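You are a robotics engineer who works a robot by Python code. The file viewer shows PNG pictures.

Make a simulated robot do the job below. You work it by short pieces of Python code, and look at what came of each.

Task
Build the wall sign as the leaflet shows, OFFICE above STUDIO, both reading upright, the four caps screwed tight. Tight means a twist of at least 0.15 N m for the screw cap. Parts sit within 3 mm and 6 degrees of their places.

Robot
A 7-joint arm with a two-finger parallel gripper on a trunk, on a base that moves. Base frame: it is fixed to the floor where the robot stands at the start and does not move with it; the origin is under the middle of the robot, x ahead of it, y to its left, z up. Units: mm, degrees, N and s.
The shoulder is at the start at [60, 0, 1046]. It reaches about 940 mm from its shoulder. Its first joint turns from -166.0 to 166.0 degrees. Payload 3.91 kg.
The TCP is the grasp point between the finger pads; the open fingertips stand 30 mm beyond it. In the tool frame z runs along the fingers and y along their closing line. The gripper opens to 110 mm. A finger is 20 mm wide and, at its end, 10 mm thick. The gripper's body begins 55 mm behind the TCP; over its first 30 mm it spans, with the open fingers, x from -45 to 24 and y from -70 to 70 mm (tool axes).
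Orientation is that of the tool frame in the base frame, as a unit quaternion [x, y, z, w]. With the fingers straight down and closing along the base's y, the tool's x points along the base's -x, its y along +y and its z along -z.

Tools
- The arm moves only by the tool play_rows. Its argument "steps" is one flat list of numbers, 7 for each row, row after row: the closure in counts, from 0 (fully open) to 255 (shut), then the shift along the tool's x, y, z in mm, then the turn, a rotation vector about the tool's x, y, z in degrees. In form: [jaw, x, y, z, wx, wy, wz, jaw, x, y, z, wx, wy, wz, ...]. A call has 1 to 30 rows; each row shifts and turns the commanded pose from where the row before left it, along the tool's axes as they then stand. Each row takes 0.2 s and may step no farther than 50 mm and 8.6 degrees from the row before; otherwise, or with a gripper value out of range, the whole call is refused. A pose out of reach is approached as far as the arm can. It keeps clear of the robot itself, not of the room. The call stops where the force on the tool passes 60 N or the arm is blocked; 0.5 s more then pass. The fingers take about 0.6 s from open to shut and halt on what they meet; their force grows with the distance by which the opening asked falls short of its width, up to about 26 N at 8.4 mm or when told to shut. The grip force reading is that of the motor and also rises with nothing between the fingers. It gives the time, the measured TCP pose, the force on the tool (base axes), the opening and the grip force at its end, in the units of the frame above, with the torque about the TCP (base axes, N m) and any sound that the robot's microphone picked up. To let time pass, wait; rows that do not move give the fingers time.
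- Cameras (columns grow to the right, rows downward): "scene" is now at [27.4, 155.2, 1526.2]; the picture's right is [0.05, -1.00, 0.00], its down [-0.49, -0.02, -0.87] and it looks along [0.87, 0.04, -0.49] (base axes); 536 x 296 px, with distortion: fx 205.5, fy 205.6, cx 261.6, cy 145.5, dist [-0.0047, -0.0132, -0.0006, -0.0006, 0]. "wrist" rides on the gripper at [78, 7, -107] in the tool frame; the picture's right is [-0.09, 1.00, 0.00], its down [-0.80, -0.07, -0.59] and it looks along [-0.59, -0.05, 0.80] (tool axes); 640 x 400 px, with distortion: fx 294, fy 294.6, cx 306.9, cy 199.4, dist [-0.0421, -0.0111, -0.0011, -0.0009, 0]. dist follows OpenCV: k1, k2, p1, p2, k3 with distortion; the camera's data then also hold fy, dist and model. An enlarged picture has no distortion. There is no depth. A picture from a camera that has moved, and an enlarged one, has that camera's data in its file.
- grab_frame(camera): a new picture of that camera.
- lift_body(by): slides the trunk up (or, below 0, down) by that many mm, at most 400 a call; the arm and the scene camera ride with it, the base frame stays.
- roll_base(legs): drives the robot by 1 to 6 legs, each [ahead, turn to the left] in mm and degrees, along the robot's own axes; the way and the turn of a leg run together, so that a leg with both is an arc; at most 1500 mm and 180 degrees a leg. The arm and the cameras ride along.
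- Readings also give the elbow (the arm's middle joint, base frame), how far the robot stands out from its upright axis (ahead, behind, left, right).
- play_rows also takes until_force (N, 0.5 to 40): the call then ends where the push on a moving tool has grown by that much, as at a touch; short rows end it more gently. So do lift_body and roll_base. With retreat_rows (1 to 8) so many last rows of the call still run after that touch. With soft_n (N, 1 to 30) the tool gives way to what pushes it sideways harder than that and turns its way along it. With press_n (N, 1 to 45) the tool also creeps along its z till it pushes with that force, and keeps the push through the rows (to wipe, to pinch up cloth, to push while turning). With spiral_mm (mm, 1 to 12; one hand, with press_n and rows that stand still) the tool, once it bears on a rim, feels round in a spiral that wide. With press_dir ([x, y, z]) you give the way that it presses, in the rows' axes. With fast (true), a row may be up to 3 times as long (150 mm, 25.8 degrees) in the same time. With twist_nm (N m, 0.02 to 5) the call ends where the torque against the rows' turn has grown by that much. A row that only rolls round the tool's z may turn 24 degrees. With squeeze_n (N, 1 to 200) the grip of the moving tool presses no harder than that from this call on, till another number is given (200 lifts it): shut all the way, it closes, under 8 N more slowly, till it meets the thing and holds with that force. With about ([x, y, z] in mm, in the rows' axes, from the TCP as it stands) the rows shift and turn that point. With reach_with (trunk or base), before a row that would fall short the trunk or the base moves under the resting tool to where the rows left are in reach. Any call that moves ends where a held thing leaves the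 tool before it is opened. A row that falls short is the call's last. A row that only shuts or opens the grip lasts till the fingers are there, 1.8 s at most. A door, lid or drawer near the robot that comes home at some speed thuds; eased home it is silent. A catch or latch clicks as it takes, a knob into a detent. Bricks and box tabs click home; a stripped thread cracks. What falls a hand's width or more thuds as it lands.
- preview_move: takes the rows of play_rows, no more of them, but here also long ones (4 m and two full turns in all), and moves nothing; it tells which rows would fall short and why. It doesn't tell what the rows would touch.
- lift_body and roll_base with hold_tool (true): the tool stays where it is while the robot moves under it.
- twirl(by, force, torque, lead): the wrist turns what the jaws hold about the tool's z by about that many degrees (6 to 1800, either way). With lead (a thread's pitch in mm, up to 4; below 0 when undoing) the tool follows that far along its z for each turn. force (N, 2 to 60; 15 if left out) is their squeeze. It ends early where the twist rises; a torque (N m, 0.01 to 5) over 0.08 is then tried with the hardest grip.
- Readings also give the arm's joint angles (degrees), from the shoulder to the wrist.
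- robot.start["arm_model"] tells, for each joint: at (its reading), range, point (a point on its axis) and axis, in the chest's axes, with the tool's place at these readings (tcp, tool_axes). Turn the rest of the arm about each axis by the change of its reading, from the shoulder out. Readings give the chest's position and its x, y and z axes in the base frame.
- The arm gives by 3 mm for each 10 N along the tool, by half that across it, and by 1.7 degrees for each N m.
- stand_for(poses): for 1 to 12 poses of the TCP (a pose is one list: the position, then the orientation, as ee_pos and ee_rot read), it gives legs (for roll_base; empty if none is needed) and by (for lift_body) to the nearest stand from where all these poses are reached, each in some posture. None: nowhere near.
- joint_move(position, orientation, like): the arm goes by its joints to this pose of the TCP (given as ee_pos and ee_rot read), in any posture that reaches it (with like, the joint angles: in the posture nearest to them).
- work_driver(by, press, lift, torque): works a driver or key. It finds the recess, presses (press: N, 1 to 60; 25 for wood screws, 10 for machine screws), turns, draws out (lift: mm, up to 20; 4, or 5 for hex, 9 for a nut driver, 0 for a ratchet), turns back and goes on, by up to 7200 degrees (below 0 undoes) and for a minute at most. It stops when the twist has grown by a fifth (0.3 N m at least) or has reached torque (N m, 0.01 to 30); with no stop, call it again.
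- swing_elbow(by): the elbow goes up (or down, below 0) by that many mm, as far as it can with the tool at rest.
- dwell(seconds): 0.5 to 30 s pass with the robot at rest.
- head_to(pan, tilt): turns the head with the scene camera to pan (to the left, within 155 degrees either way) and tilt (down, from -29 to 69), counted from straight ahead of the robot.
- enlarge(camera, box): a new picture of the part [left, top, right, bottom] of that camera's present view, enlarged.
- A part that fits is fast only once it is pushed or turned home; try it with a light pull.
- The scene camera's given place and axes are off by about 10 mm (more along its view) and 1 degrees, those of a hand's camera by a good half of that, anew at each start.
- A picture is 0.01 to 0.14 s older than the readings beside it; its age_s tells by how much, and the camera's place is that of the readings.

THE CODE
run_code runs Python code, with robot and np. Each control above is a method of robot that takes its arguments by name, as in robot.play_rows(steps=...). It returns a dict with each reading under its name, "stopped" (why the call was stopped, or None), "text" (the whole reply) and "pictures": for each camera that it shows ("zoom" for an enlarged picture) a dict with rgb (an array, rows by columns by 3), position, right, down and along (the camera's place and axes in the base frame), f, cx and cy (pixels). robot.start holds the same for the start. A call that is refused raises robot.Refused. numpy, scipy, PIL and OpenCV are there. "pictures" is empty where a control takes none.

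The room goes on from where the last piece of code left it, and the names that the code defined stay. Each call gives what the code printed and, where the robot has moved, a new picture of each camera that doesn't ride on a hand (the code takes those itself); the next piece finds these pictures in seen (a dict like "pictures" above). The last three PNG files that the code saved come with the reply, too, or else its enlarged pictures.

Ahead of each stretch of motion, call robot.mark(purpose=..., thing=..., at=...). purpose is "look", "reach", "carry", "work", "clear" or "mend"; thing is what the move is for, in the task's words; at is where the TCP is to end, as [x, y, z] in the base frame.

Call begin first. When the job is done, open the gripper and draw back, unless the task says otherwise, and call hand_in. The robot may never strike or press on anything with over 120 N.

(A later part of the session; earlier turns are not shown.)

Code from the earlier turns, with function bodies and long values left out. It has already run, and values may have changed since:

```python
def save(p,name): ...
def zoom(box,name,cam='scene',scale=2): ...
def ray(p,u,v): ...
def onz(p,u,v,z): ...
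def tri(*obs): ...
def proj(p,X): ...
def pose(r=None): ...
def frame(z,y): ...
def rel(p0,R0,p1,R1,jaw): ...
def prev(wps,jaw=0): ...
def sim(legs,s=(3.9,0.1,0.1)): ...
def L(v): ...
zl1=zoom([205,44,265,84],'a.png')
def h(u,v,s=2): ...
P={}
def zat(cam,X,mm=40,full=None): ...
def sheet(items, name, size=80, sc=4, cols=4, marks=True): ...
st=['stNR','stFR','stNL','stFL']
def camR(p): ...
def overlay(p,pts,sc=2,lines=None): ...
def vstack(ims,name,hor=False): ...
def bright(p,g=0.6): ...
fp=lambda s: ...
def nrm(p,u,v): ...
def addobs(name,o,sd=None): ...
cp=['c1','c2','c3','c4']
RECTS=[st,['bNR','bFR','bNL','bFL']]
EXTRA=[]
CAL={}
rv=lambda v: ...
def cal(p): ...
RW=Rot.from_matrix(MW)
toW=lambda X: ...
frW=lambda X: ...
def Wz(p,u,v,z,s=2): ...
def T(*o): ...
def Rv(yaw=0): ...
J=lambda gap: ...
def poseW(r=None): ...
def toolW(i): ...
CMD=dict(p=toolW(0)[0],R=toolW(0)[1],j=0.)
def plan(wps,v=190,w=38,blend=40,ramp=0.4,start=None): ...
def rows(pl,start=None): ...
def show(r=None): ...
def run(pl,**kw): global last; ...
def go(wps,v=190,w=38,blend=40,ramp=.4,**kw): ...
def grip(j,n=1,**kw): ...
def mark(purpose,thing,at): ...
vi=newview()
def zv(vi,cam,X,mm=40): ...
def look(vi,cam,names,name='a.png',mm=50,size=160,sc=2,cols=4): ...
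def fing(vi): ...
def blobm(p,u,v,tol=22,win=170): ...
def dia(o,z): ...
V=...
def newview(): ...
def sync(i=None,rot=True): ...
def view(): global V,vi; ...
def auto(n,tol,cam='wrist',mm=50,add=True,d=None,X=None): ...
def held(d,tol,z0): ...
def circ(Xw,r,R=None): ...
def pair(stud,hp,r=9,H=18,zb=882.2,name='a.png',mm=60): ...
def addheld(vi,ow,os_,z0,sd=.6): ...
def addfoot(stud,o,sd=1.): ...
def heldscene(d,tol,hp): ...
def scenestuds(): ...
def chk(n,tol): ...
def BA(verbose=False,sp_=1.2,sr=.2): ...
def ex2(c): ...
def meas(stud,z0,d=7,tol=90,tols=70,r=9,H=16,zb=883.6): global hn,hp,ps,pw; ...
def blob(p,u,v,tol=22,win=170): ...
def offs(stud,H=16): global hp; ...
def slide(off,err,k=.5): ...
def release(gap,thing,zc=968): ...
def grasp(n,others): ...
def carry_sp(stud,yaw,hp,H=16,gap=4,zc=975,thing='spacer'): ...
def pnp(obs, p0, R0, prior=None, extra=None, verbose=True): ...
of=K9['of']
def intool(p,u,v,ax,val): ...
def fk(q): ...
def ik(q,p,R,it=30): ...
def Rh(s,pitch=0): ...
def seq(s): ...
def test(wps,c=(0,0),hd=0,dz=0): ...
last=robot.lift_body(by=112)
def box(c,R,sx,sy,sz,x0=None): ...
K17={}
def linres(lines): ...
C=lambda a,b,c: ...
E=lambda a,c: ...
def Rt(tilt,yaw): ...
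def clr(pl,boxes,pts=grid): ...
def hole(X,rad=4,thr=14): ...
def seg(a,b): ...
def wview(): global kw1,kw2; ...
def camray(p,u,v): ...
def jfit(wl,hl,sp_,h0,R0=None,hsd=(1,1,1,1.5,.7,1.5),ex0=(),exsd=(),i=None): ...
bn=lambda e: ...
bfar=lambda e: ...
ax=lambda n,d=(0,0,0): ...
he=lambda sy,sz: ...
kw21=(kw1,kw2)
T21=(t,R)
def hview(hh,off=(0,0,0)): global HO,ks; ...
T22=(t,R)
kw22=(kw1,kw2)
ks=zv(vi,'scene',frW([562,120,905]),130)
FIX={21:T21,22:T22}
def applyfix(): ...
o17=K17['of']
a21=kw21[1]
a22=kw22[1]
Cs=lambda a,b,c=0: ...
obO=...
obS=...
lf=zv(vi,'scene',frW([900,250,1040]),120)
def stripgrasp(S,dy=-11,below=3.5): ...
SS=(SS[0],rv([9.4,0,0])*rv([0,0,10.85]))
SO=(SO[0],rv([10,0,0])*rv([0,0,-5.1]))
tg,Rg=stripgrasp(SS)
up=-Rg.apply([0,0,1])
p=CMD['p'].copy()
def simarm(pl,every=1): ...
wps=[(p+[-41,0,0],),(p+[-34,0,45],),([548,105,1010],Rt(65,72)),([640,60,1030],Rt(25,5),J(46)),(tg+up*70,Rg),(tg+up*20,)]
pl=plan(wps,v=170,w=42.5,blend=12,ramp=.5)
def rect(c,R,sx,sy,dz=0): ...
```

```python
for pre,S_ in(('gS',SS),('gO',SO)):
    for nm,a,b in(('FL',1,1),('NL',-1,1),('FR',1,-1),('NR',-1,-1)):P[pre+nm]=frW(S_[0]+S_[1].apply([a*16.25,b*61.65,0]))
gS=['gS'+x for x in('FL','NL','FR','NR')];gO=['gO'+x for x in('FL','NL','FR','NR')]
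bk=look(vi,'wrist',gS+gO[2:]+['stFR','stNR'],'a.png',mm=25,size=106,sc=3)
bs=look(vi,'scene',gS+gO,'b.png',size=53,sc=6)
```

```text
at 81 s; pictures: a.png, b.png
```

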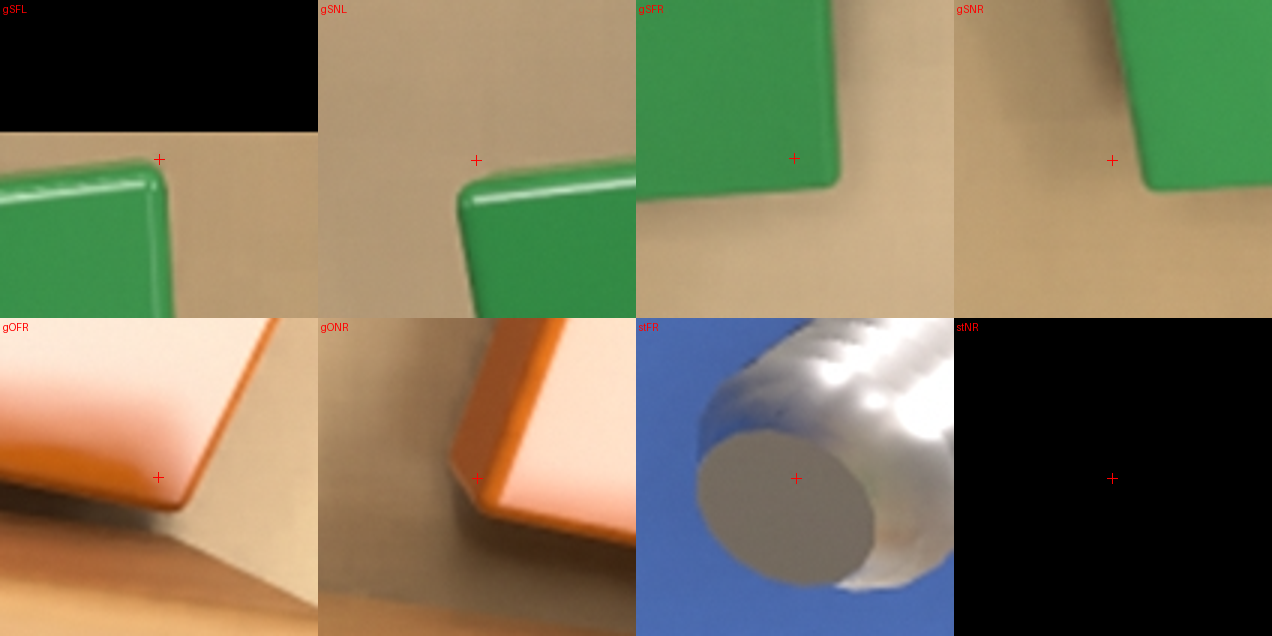

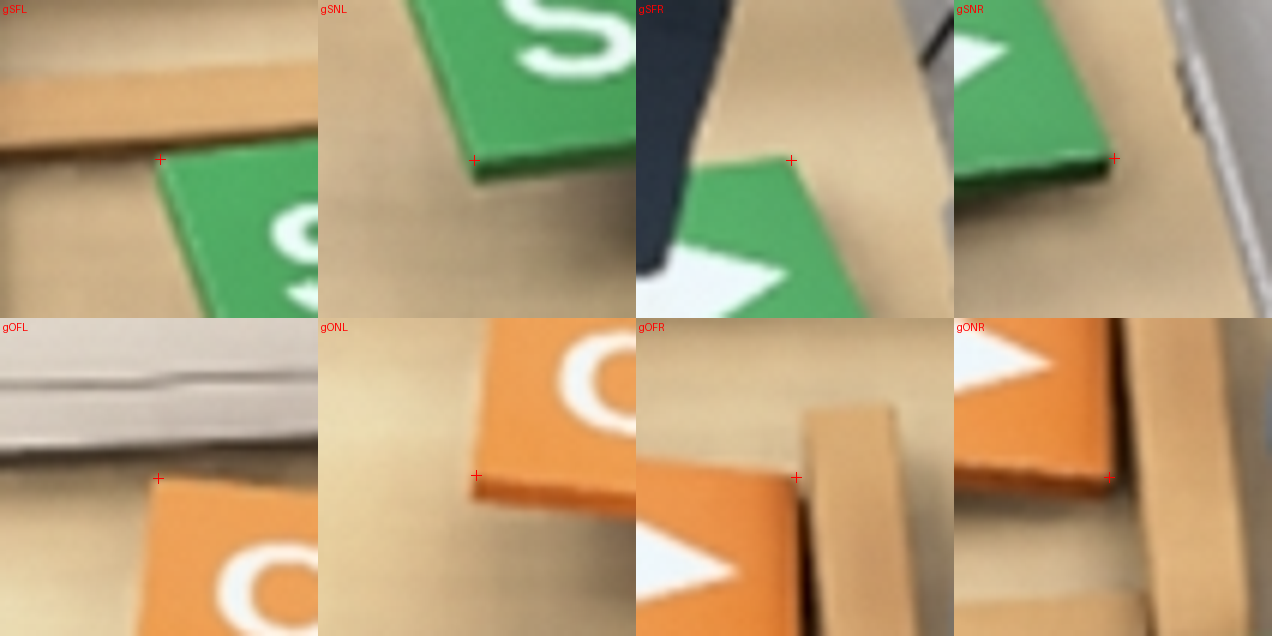

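```python
for n,q in zip(gS+gO[2:]+['stFR'],[(164,170),(456,188),(839,185),(1146,190),(183,513),(480,512),(786,508)]):addobs(n,bk(*q),1.5)
for n,q in zip(gS+gO,[(158,153),(475,163),(791,155),(1111,157),(156,477),(473,480),(796,478),(1111,480)]):addobs(n,bs(*q),.5)
for ob_,nm in((obS,gS),(obO,gO)):
    for k in range(8):addobs(nm[k%4],ob_[k][:3],.7)
    addobs(nm[1],ob_[8+(nm is gS)][:3],2);addobs(nm[1],ob_[10+2*(nm is gS)][:3],2)
def ex3(c):
    r=[]
    for i,(t,R) in FIX.items():
        r+=list((toW(c['toolM'][0][i])-t)/[1,.6,.4]);M=c['toolM'][1][i]@(RW*R).as_matrix().T;r+=list(np.degrees([M[2,1],M[0,2],M[1,0]])/.15)
    return r
EXTRA.append(ex3);RECTS+=[gS,gO]
scenestuds();BA();t,R=toolW(vi)
def strippose(nm):
    a,b,c,d=[toW(P[n]) for n in nm];y=(a+b-c-d)/2;x=(a+c-b-d)/2;print('size',np.linalg.norm(x),np.linalg.norm(y),'z',a[2],b[2],c[2],d[2]);return (a+b+c+d)/4,frame(np.cross(x,y),y)
SS=strippose(gS);SO=strippose(gO);print(SS[0],SS[1].as_euler('zyx',degrees=True),SO[0],SO[1].as_euler('zyx',degrees=True))
print(t-CMD['p'],(R*CMD['R'].inv()).as_rotvec(degrees=True))
for n in gS:print(n,R.inv().apply(toW(P[n])-t))
```

```text
chi2 177.5 499 wrist [-1.12  4.26 -5.78  0.39 -0.1  -0.42] scene [-1.43 -0.61 -4.64 -0.04  0.55 -0.58] [-0.3   0.06  0.07 -0.01]
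size 32.89198522459732 123.85728102424277 z 904.0589178674788 902.6682707602582 883.1805080051896 881.7879007339134
size 32.85563897617394 123.63836936310881 z 903.2048011140411 903.2972319089525 881.5963261506079 881.6891261252447
[692.62  73.02 892.92] [11.36 -0.48 10.  ] [767.57 150.03 892.45] [-4.92 -0.71 10.04]
[0.26 1.13 0.29] [-0.08 -0.13 -0.15]
gSFL [71.82 15.55 45.41]
gSNL [ 71.47 -17.34  45.67]
gSFR [-52.02  16.92  46.7 ]
gSNR [-52.38 -15.97  46.96]
at 81 s; pictures: 415_zoom.png, 416_zoom.png, 417_zoom.png
```

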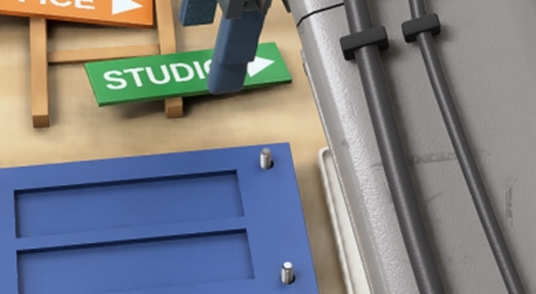

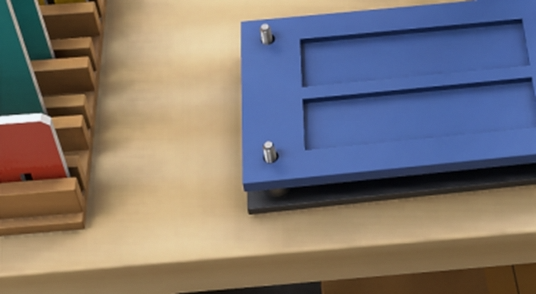

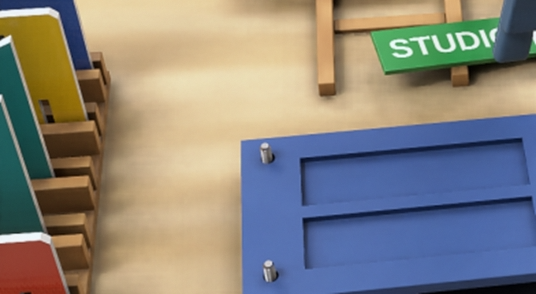

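```python
CMD['p']=CMD['p']+[.25,.9,.3];CMD['R']=rv([-.1,-.13,-.15])*CMD['R']
SS=(SS[0],rv([10,0,0])*rv([0,0,11.36]))
tg,Rg=stripgrasp(SS,-10,2.8)
mark('reach','STUDIO strip',tg)
go([(tg,Rg,J(40))],v=40)
view()
bk=look(vi,'wrist',gS+gO[2:]+['stFR'],'a.png',mm=25,size=106,sc=3)
kz=zv(vi,'wrist',frW(SS[0]+[0,-10,0]),60);overlay(cal(kz),[x[1] for x in fing(vi)]).save('b.png')
```

```text
t 82.6 pos [694.08  57.2  917.3 ] err [-0.5  -1.44 -0.71] [-0.25 -0.13 -0.12] F [-0.04 -0.2   0.1 ] T [-0.04  0.03  0.01] gap 40.9 grip 0.0 stop None
    ["joints allow a turn about the tool's z of: [120.0, -280.0]"]
view 25 tool [694.24  57.56 917.79] err [-0.34 -1.09 -0.22] [-0.22 -0.15 -0.16] scene [ 789.3  547.4 1610.2] q [-10.5  59.9 -15.5  72.5  29.9  51.9  62.1]
at 83 s; pictures: scene, a.png, b.png
```

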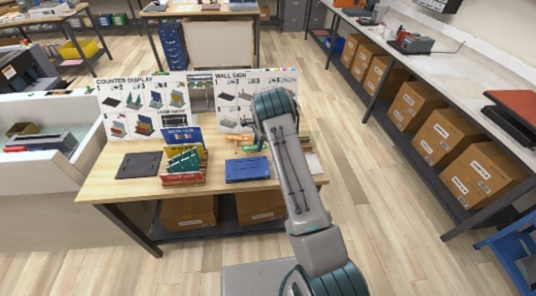

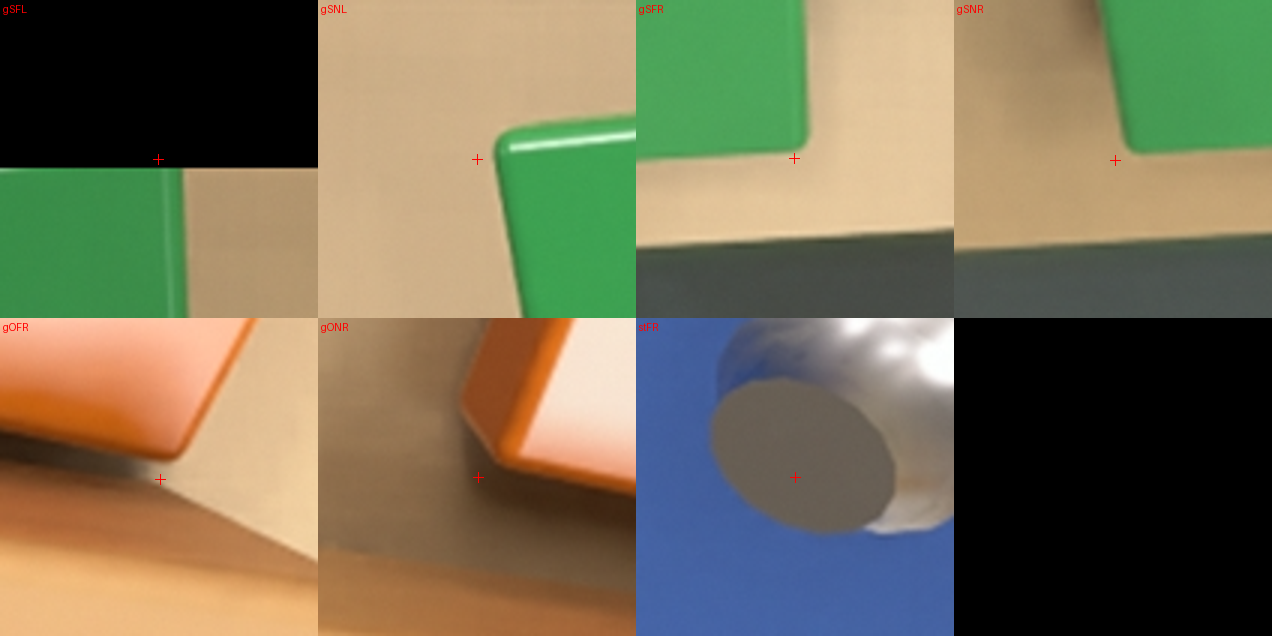

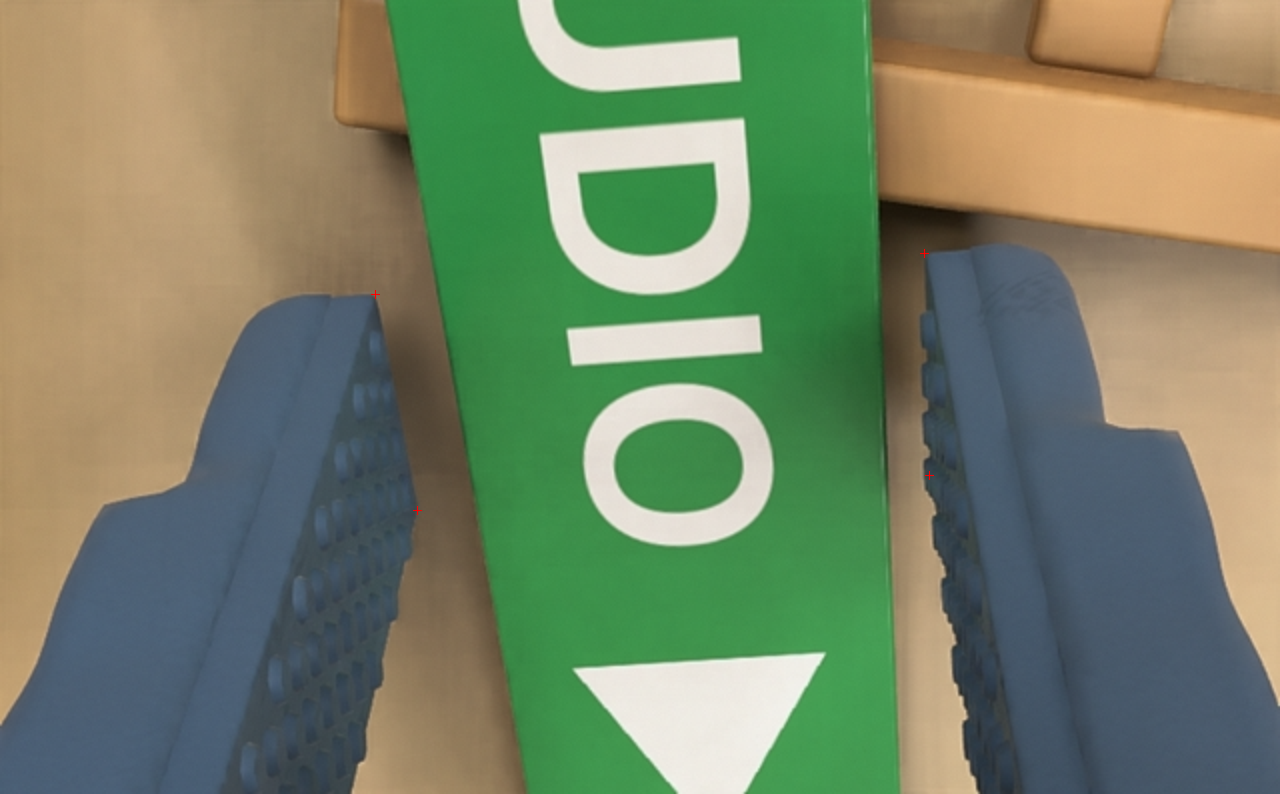

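```python
for n,q in zip(gS[1:]+gO[2:]+['stFR'],[(493,138),(808,149),(1129,153),(180,463),(500,465),(803,456)]):addobs(n,bk(*q),1.5)
for n,q in [('f++',(925,253)),('f+-',(375,294))]:addobs(n,(kz,*h(*q)),1.2)
scenestuds();BA();t,R=toolW(vi)
for n in gS:print(n,R.inv().apply(toW(P[n])-t))
ks2=zv(vi,'scene',frW(SS[0]),30);overlay(bright(cal(ks2)),[x[1] for x in fing(vi)],4).crop((700,250,1500,850)).save('a.png')
```

```text
chi2 180.9 527 wrist [-1.19  4.26 -5.78  0.41 -0.1  -0.42] scene [-1.6  -0.61 -4.72 -0.04  0.56 -0.58] [-0.3   0.04  0.05  0.  ]
gSFL [73.44 17.18 26.99]
gSNL [ 73.38 -15.71  27.17]
gSFR [-50.47  17.44  27.21]
gSNR [-50.53 -15.45  27.39]
at 83 s; pictures: a.png
```

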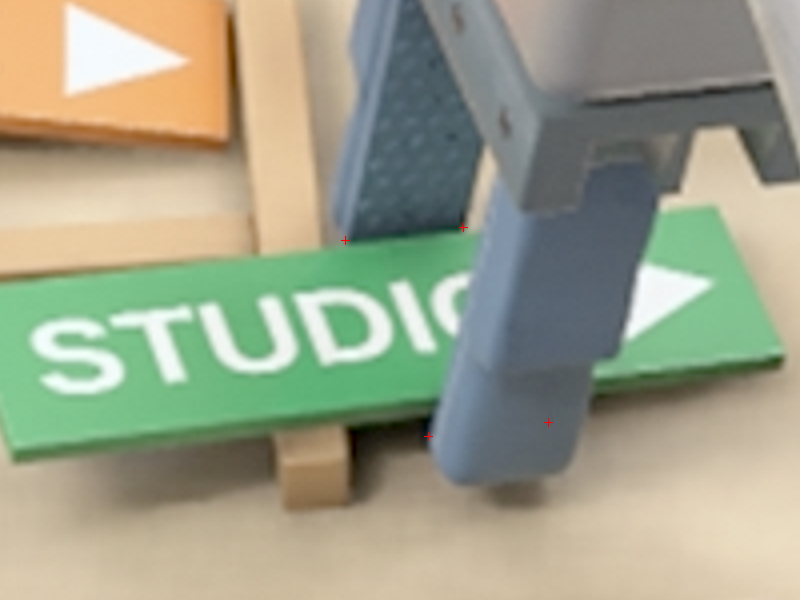

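```python
grip(255,squeeze_n=10)
assert 29<last['finger_gap']<34
hS=np.array([11.5,0,27.2]);PN=np.array([541.3,119.3,908.3])
tg=PN+[0,0,3+5]-Rv(-90.2).apply(hS);p=CMD['p'].copy()
mark('carry','STUDIO strip',tg-[0,0,5])
go([(p+[0,-4,30],),(p+[-35,12,52],Rv(-86)),(tg+[0,0,22],Rv(-90.2)),(tg,)],v=130,blend=18,ramp=.7)
view();t,R=toolW(vi)
PF=np.array([583.2,119.0,908.3]);RH=rv([0,0,-.2])
overlay(bright(cal(V['wrist']),.8),[P[n] for n in st],2,[rect(PN,RH,33.8,124.8),rect(PF,RH,33.8,124.8),rect((PF+PN)/2,RH,109.4,189.6)]).save('a.png')
```

```text
t 83.4 pos [693.68  57.7  917.3 ] err [-0.91 -0.95 -0.71] [-0.25  0.21 -0.09] F [-0.08 -0.9  -0.3 ] T [ 0.01 -0.01 -0.02] gap 32.5 grip 9.2 stop None
    ['mean force: [0.28, -0.07, 0.43]', "joints allow a turn about the tool's z of: [120.0, -280.0]"]
t 86.1 pos [541.91 108.01 945.4 ] err [0.65 0.21 1.9 ] [-0.13 -0.1   0.13] F [-0.1  -0.49  0.2 ] T [-0.01  0.01  0.02] gap 32.6 grip 9.7 stop None
    ["joints allow a turn about the tool's z of: [120.0, -330.0]"]
view 26 tool [541.3  107.61 945.27] err [ 0.04 -0.19  1.77] [-0.12 -0.05  0.07] scene [ 789.5  547.7 1610.1] q [-30.3  42.3 -23.3 108.   27.3  35.2  80. ]
at 86 s; pictures: scene, a.png
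```

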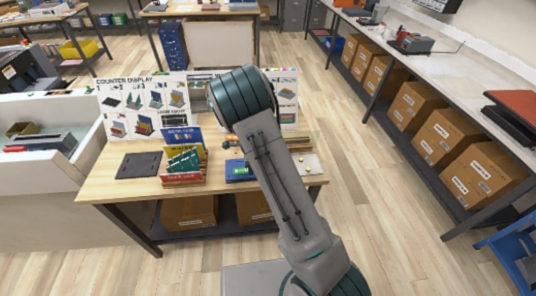

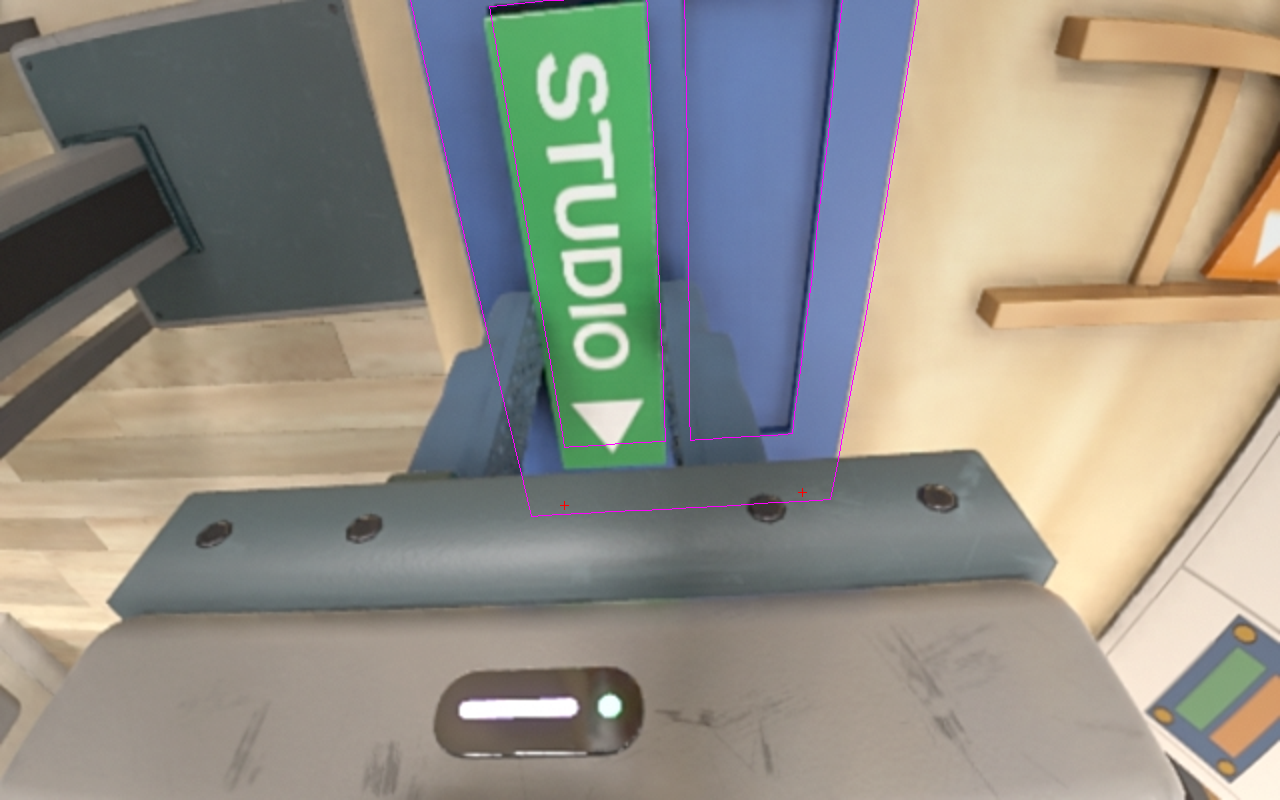

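```python
HC=(PN+PF)/2
def Hp(x,y):return frW(HC+RH.apply([x,y,0]))
def Sp(x,y):t,R=toolW(vi);return frW(t+R.apply(hS+[x,y,0]))
def slook():
    return look(vi,'wrist',[('sNL',Sp(62,-16.4)),('sFL',Sp(62,16.4)),('sNR',Sp(-62,-16.4)),('sFR',Sp(-62,16.4)),('pk NL',Hp(-38,62.4)),('pk2 FR',Hp(38,-62.4)),('pk2 F',Hp(38,52)),('pk2 N',Hp(4,52)),
      ('out N',Hp(-54.7,55)),('out N',Hp(-54.7,10)),('out F',Hp(54.7,50)),('out F',Hp(54.7,-60))],'a.png',mm=25,size=106,sc=3)
bk=slook()
ks2=zv(vi,'scene',frW(HC+[0,50,0]),30);overlay(bright(cal(ks2),.8),[],3).crop((400,100,1200,800)).save('b.png')
```

```text
at 86 s; pictures: a.png, b.png
```

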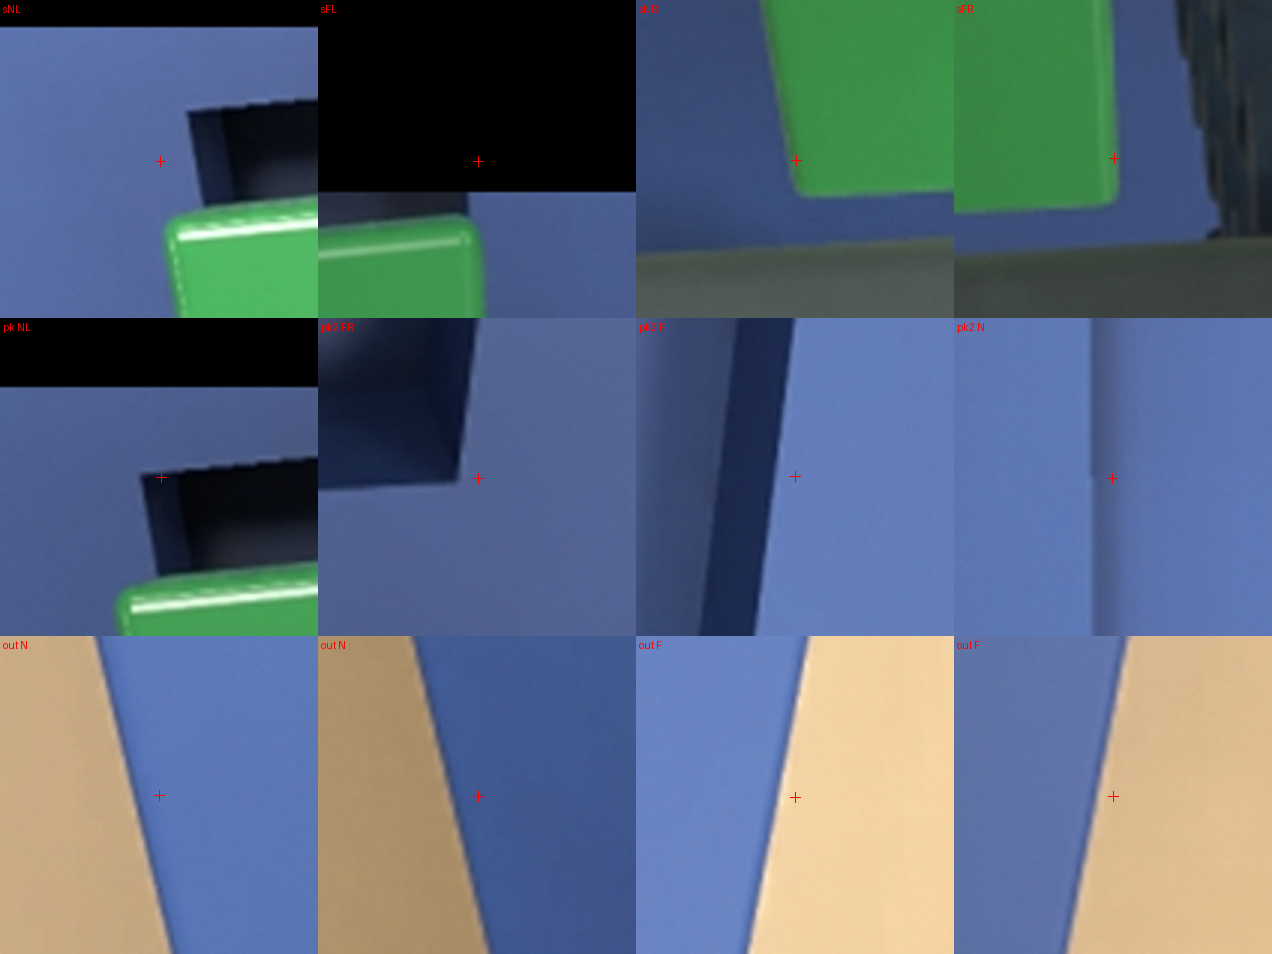

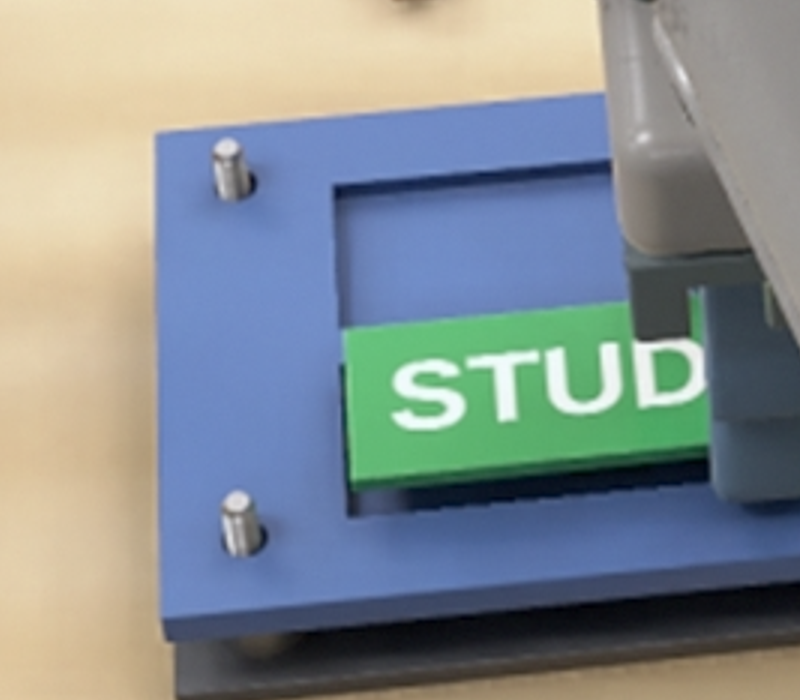

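```python
# e: pocket outer-38, inner-4, half length-62.5, plate half width-54.7
pc=lambda sx,sy:(lambda e:[sx*(38+e[0]),sy*(62.5+e[2]),0])
lx=lambda f:(lambda e:([f(e),-60,0],[f(e),60,0]))
def fitH(pts,lns,prior=(3,3,3,.15,.15,2,.3,.3,.3,.2)):
    return pnp([(*bk(*q),m,.5) for q,m in pts],HC,RH,list(prior),linres([(*bk(*q),m,.5) for q,m in lns]))
def fitS(qs,prior=(3,3,.5,1,.3,2,.15,.4)):
    t,R=toolW(vi);Cq=lambda a,b:(lambda e:[a*(16.45+e[0]),b*(61.95+e[1]),-.3])
    return pnp([(*bk(*q),Cq(*m),.8) for q,m in zip(qs,[(-1,1),(1,1),(-1,-1),(1,-1)]) if q],t+R.apply(hS),R*Rv(-90).inv(),list(prior))
Hh=fitH([((140,474),pc(-1,1)),((458,482),pc(1,-1))],[((775,477),lx(lambda e:38+e[0])),((1091,477),lx(lambda e:4+e[1])),((468,203),lx(lambda e:-4-e[1])),
   ((134,796),lx(lambda e:-54.7-e[3])),((450,796),lx(lambda e:-54.7-e[3])),((779,796),lx(lambda e:54.7+e[3])),((1097,796),lx(lambda e:54.7+e[3]))]);eH=pnp.x[6:]
Sh=fitS([(162,226),(479,222),(798,197),(1118,204)]);eS=pnp.x[6:]
def relSH(Sh,Hh,cx):
    for a,b in[(-1,1),(1,1),(-1,-1),(1,-1)]:print(Hh[1].inv().apply(Sh[0]+Sh[1].apply([a*16.45,b*61.95,-3])-Hh[0])-[cx,0,0])
    d=Hh[1].inv().apply(Sh[0]-Hh[0])-[cx,0,3];w=(Sh[1]*Hh[1].inv()).as_rotvec(degrees=True);print('offset',d,w);return d,w
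d,w=relSH(Sh,Hh,-21)
t,R=toolW(vi);SinT=(R.inv().apply(Sh[0]-t),R.inv()*Sh[1]);print(SinT[0])
```

```text
pnp [561.71 119.23 908.43] [-0.03 -0.01 -0.05 -0.03  0.   -0.1   0.06] sd [0.04 0.18 0.41 0.09 0.09 0.03 0.11 0.03 0.18 0.15] res [-0.4  0.1 -0.2  0.  -0.2  0.   0.  -0.2 -0.  -0.  -0.1  0.  -0.3  0.3  0.3 -0.3 -0.3 -0.  -0.2 -0.1 -0.1]
pnp [541.24 117.73 918.29] [-0.06 -0.37  0.05  0.06  0.22] sd [0.05 0.22 0.42 0.22 0.19 0.03 0.06 0.21] res [ 0.  -0.8 -0.1  0.8  0.   0.7  0.1 -0.8 -0.  -0.4  0.5 -0.1 -1.2  0.   0.4  0.5]
[-16.08  60.3    6.58]
[16.82 60.4   6.82]
[-15.71 -63.6    6.9 ]
[ 17.19 -63.5    7.14]
offset [ 0.54 -1.59  6.86] [-0.15 -0.42  0.17]
[10.17 -0.11 26.96]
at 86 s; pictures: none, as the robot has not moved
```

```python
tg=CMD['p']-d+[0,0,1.2];mark('carry','STUDIO strip',tg)
go([(tg,rv(-w*[0,.6,1])*CMD['R'])],v=15)
view();hS=SinT[0];HC=Hh[0];RH=Hh[1];bk=slook()
```

```text
t 87.2 pos [539.39 109.14 940.5 ] err [-1.34 -0.25  2.66] [ 0.   -0.25  0.3 ] F [ 1.76 -0.36  8.5 ] T [ 0.03 -0.21  0.  ] gap 32.6 grip 9.5 stop None
    ["joints allow a turn about the tool's z of: [120.0, -330.0]"]
view 27 tool [539.72 108.9  940.2 ] err [-1.01 -0.49  2.36] [-0.   -0.24  0.27] scene [ 789.   548.3 1610.3] q [-30.   42.9 -22.9 108.   27.7  34.7  79.7]
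at 87 s; pictures: scene, a.png
```

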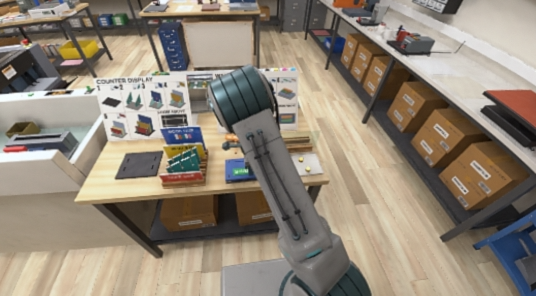

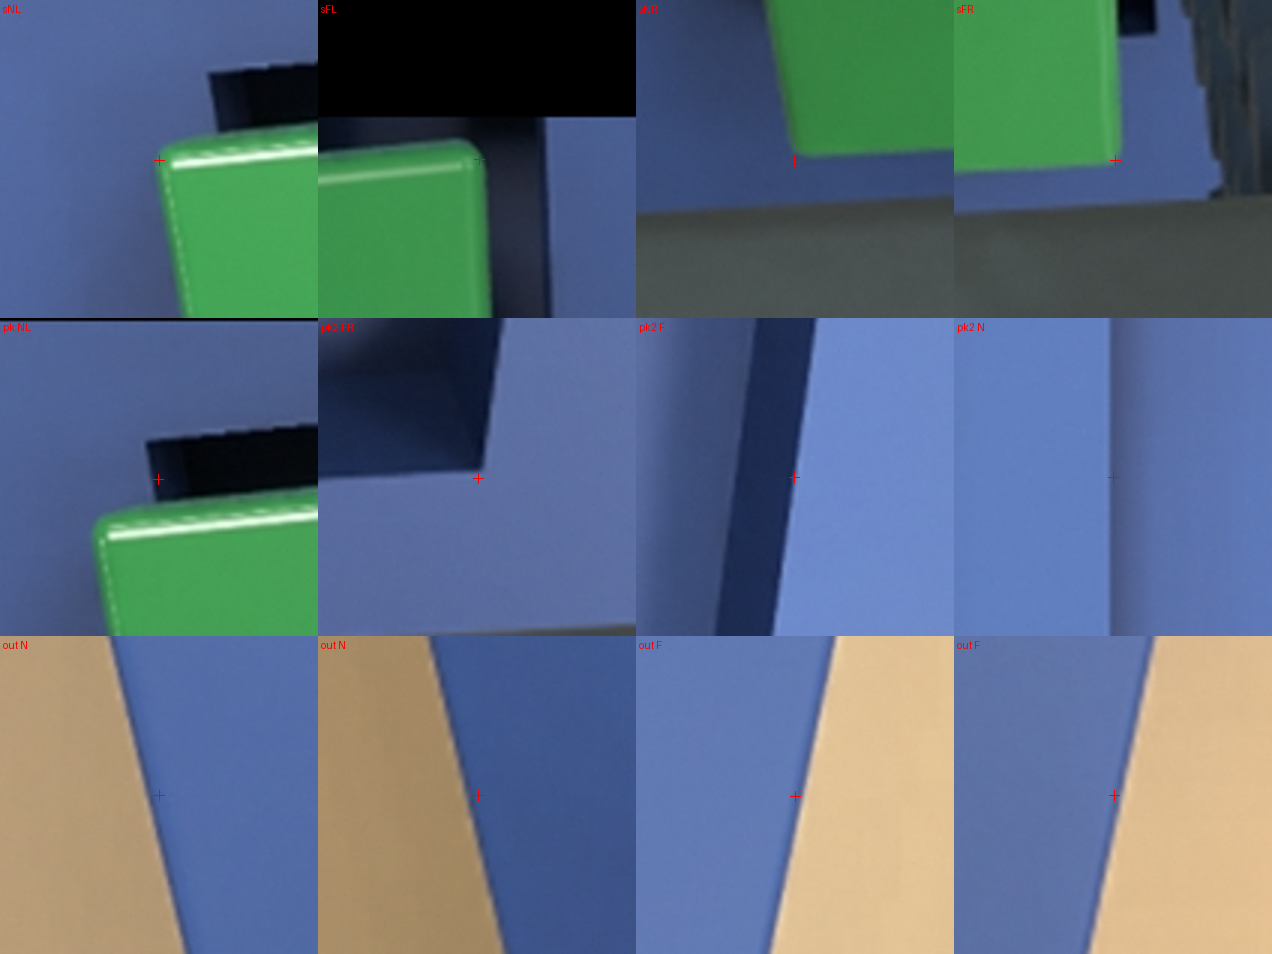

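```python
Hh=fitH([((146,441),pc(-1,1)),((483,469),pc(1,-1)),((1157,34),lambda e:[-4-e[1],-62.5-e[2],0])],[((795,477),lx(lambda e:38+e[0])),((1110,477),lx(lambda e:4+e[1])),((549,220),lx(lambda e:-4-e[1])),
   ((148,796),lx(lambda e:-54.7-e[3])),((467,796),lx(lambda e:-54.7-e[3])),((804,796),lx(lambda e:54.7+e[3])),((1122,796),lx(lambda e:54.7+e[3]))])
Sh=fitS([(157,156),(484,151),(795,157),(1122,162)])
d,w=relSH(Sh,Hh,-21)
```

```text
pnp [561.62 119.98 908.83] [-0.01 -0.1   0.02 -0.02  0.01 -0.1   0.07] sd [0.03 0.18 0.39 0.07 0.07 0.02 0.11 0.03 0.17 0.15] res [-0.4  0.1 -0.7 -0.1  0.3  0.1 -0.   0.3  0.1 -0.1 -0.7  0.  -0.1  0.  -0.3  0.3 -0.2 -0.5 -0.2 -0.1  0.   0.6 -0.5]
pnp [539.67 119.11 913.4 ] [-0.04 -0.28  0.03  0.05  0.13] sd [0.05 0.22 0.42 0.22 0.19 0.03 0.06 0.21] res [ 0.  -0.5 -0.1  0.5  0.   0.5  0.  -0.6  0.   0.   0.3 -0.  -0.9  0.   0.3  0.3]
[-17.55  60.94   1.56]
[15.35 61.03  1.65]
[-17.21 -62.96   1.56]
[ 15.69 -62.87   1.65]
offset [-0.94 -0.96  1.6 ] [-0.   -0.16  0.16]
at 87 s; pictures: none, as the robot has not moved
```

```python
p=CMD['p'].copy();Q=rv([0,0,-.1])*CMD['R']
run([(p+[.3,.4,1.4],Q,255),(p+[.75,.85,1.8],Q,255)])
view();HC=Hh[0];RH=Hh[1];bk=slook()
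```

```text
t 87.8 pos [539.69 109.59 940.6 ] err [-1.79 -0.65  0.96] [-0.08  0.1   0.29] F [-0.81 -0.45  1.2 ] T [-0.02 -0.05  0.01] gap 32.6 grip 9.2 stop None
    ["joints allow a turn about the tool's z of: [120.0, -330.0]"]
view 28 tool [540.56 109.34 940.42] err [-0.91 -0.9   0.78] [-0.05  0.08  0.3 ] scene [ 789.2  547.5 1610.1] q [-30.2  42.9 -23.1 107.8  27.5  35.2  80. ]
at 88 s; pictures: scene, a.png
```

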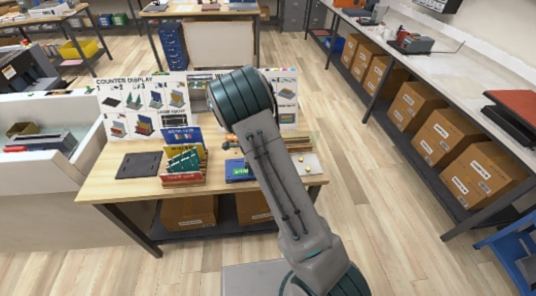

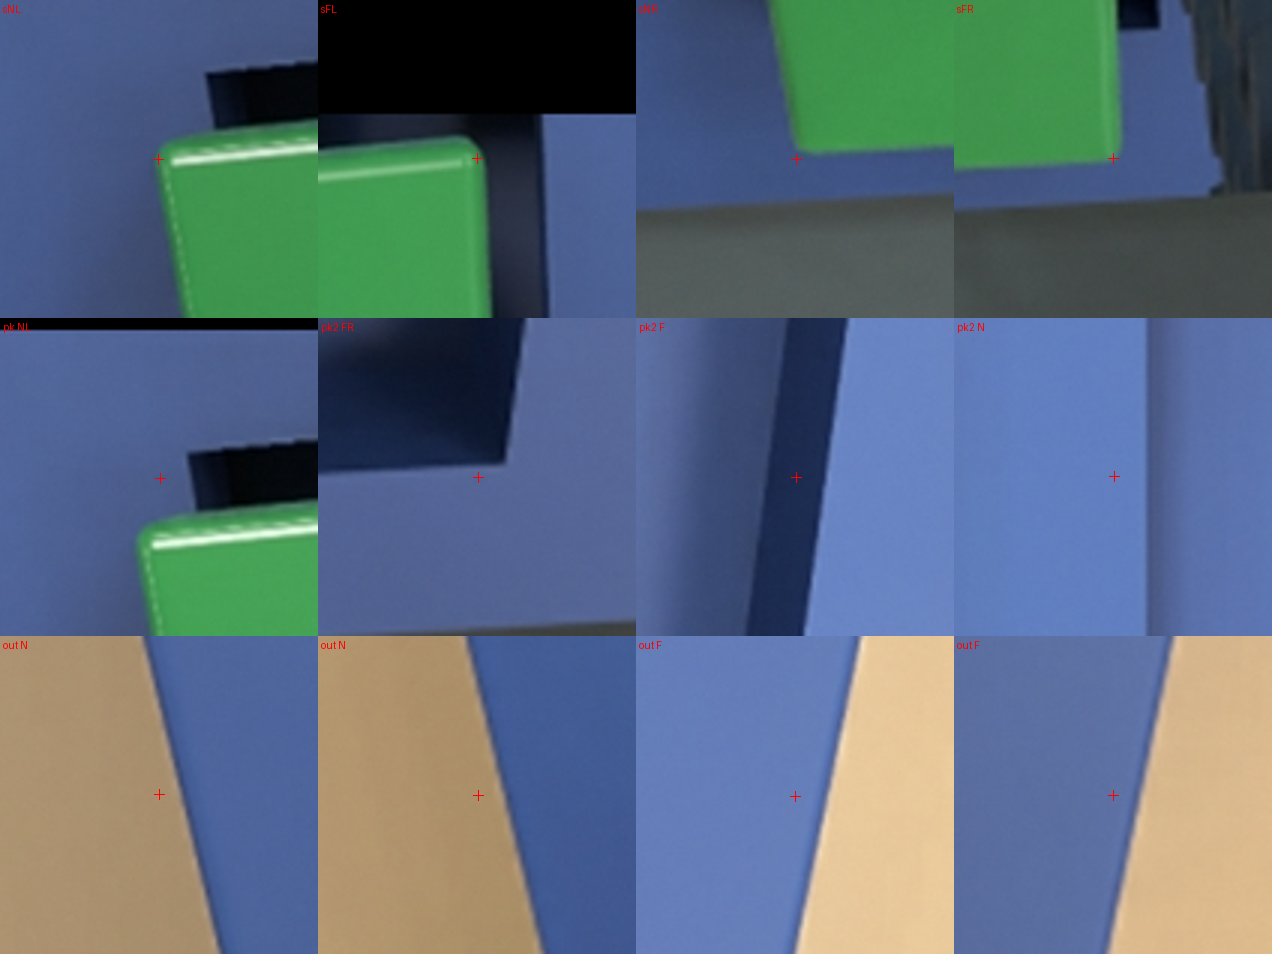

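```python
p=CMD['p'].copy();Q=CMD['R']
run([(p+[.2,.25,.8],Q,255),(p+[.45,.55,.9],Q,255)])
view();bk=slook()
```

```text
t 88.3 pos [542.03 111.05 938.9 ] err [ 0.1   0.26 -1.64] [-0.05  0.33  0.4 ] F [-0.28 -0.35 -0.1 ] T [ 0.06 -0.01 -0.01] gap 32.6 grip 9.0 stop None
    ["joints allow a turn about the tool's z of: [120.0, -330.0]"]
view 29 tool [541.61 110.55 939.6 ] err [-0.31 -0.24 -0.94] [-0.05  0.24  0.38] scene [ 789.5  547.5 1610.1] q [-30.2  43.  -23.1 107.4  27.4  35.6  80.2]
at 88 s; pictures: scene, a.png
```

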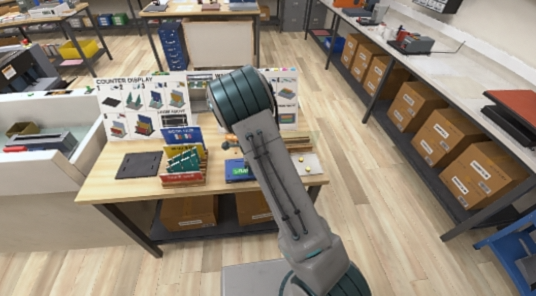

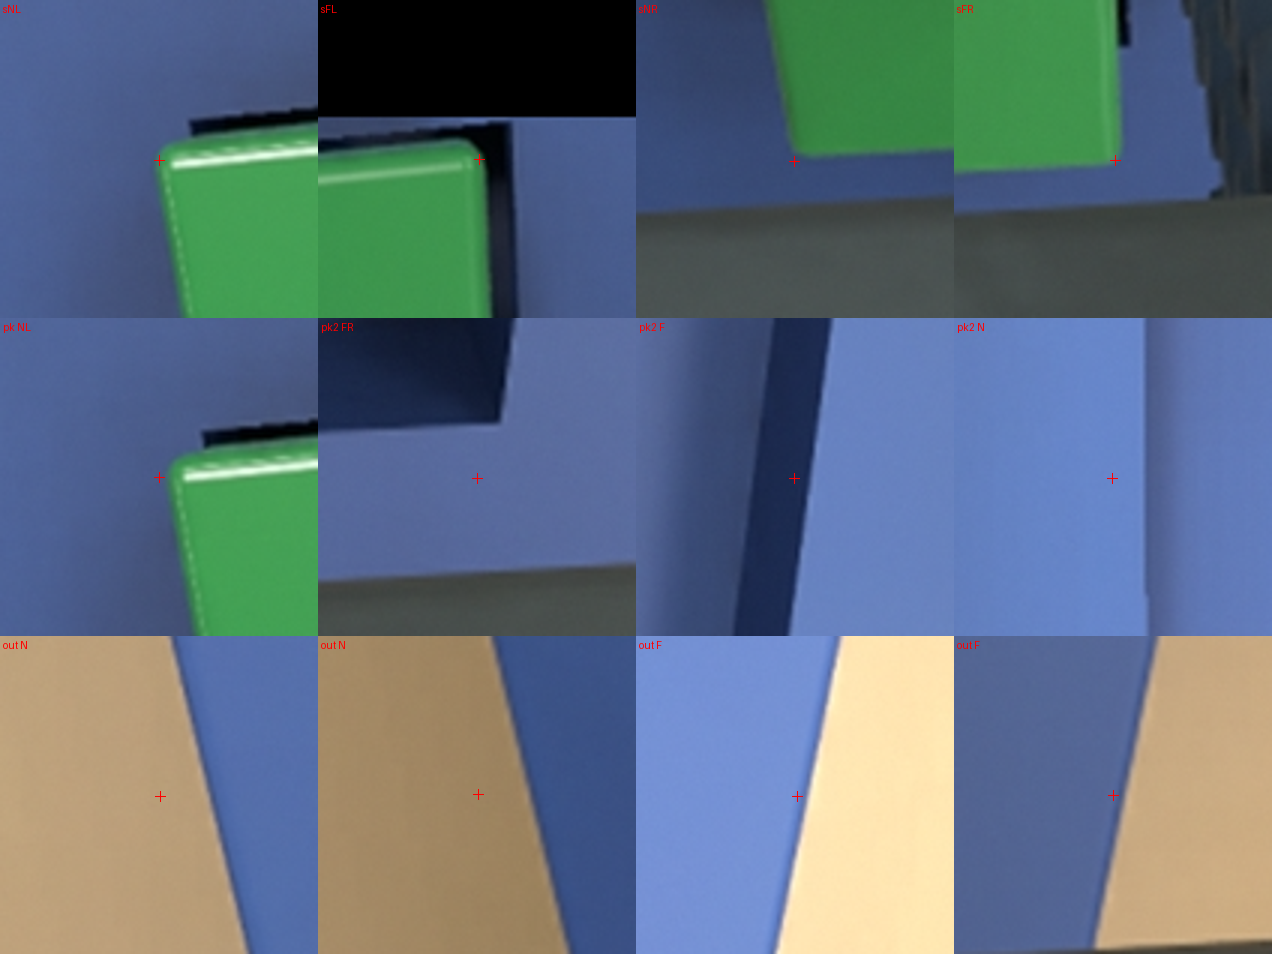

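```python
Hh=fitH([((202,433),pc(-1,1)),((501,422),pc(1,-1)),((1130,46),lambda e:[-4-e[1],-62.5-e[2],0]),((513,122),lambda e:[-4-e[1],62.5+e[2],0])],[((811,477),lx(lambda e:38+e[0])),((1145,477),lx(lambda e:4+e[1])),
   ((210,796),lx(lambda e:-54.7-e[3])),((532,796),lx(lambda e:-54.7-e[3])),((810,796),lx(lambda e:54.7+e[3])),((1126,796),lx(lambda e:54.7+e[3]))])
Sh=fitS([(157,156),(484,151),(795,157),(1122,162)])
d,w=relSH(Sh,Hh,-21)
```

```text
pnp [562.49 120.73 907.57] [ 0.    0.11  0.02 -0.04 -0.02 -0.11  0.06] sd [0.03 0.18 0.39 0.07 0.07 0.02 0.11 0.03 0.17 0.15] res [-0.2 -0.5 -0.3  0.4  0.5 -0.4 -0.3  0.5  0.3  0.3 -0.4  0.   0.8  0.  -0.1 -0.1 -0.4  0.3 -0.2 -0.1 -0.2  0.1  0.1 -0.1]
pnp [541.34 120.73 912.79] [-0.04 -0.28  0.03  0.05  0.13] sd [0.05 0.22 0.42 0.22 0.19 0.03 0.06 0.21] res [ 0.  -0.5 -0.1  0.5  0.   0.5  0.  -0.6  0.   0.   0.3 -0.  -0.9  0.   0.3  0.3]
[-16.77  61.82   2.22]
[16.13 61.91  2.1 ]
[-16.46 -62.08   2.34]
[ 16.44 -61.99   2.22]
offset [-0.15 -0.08  2.22] [-0.05  0.21  0.14]
at 88 s; pictures: none, as the robot has not moved
```

```python
mark('clear','STUDIO strip',CMD['p']+[0,0,30])
grip(J(44));view();HC=Hh[0];RH=Hh[1];bk=slook()
ks2=zv(vi,'scene',frW(HC+[0,50,0]),30);overlay(bright(cal(ks2),.8),[],3).crop((400,100,1200,800)).save('b.png')
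```

```text
t 88.9 pos [542.15 111.12 939.2 ] err [ 0.22  0.33 -1.34] [-0.07  0.22 -0.17] F [-1.43 -0.01  0.3 ] T [0.   0.   0.01] gap 44.4 grip 0.1 stop None
    ['mean force: [0.05, -0.08, -0.2]', "joints allow a turn about the tool's z of: [120.0, -330.0]"]
view 30 tool [541.22 110.85 939.79] err [-0.71  0.06 -0.75] [-0.04  0.25 -0.15] scene [ 789.3  547.6 1610.2] q [-30.3  43.  -23.2 107.4  27.5  35.7  80.6]
at 89 s; pictures: scene, a.png, b.png
```

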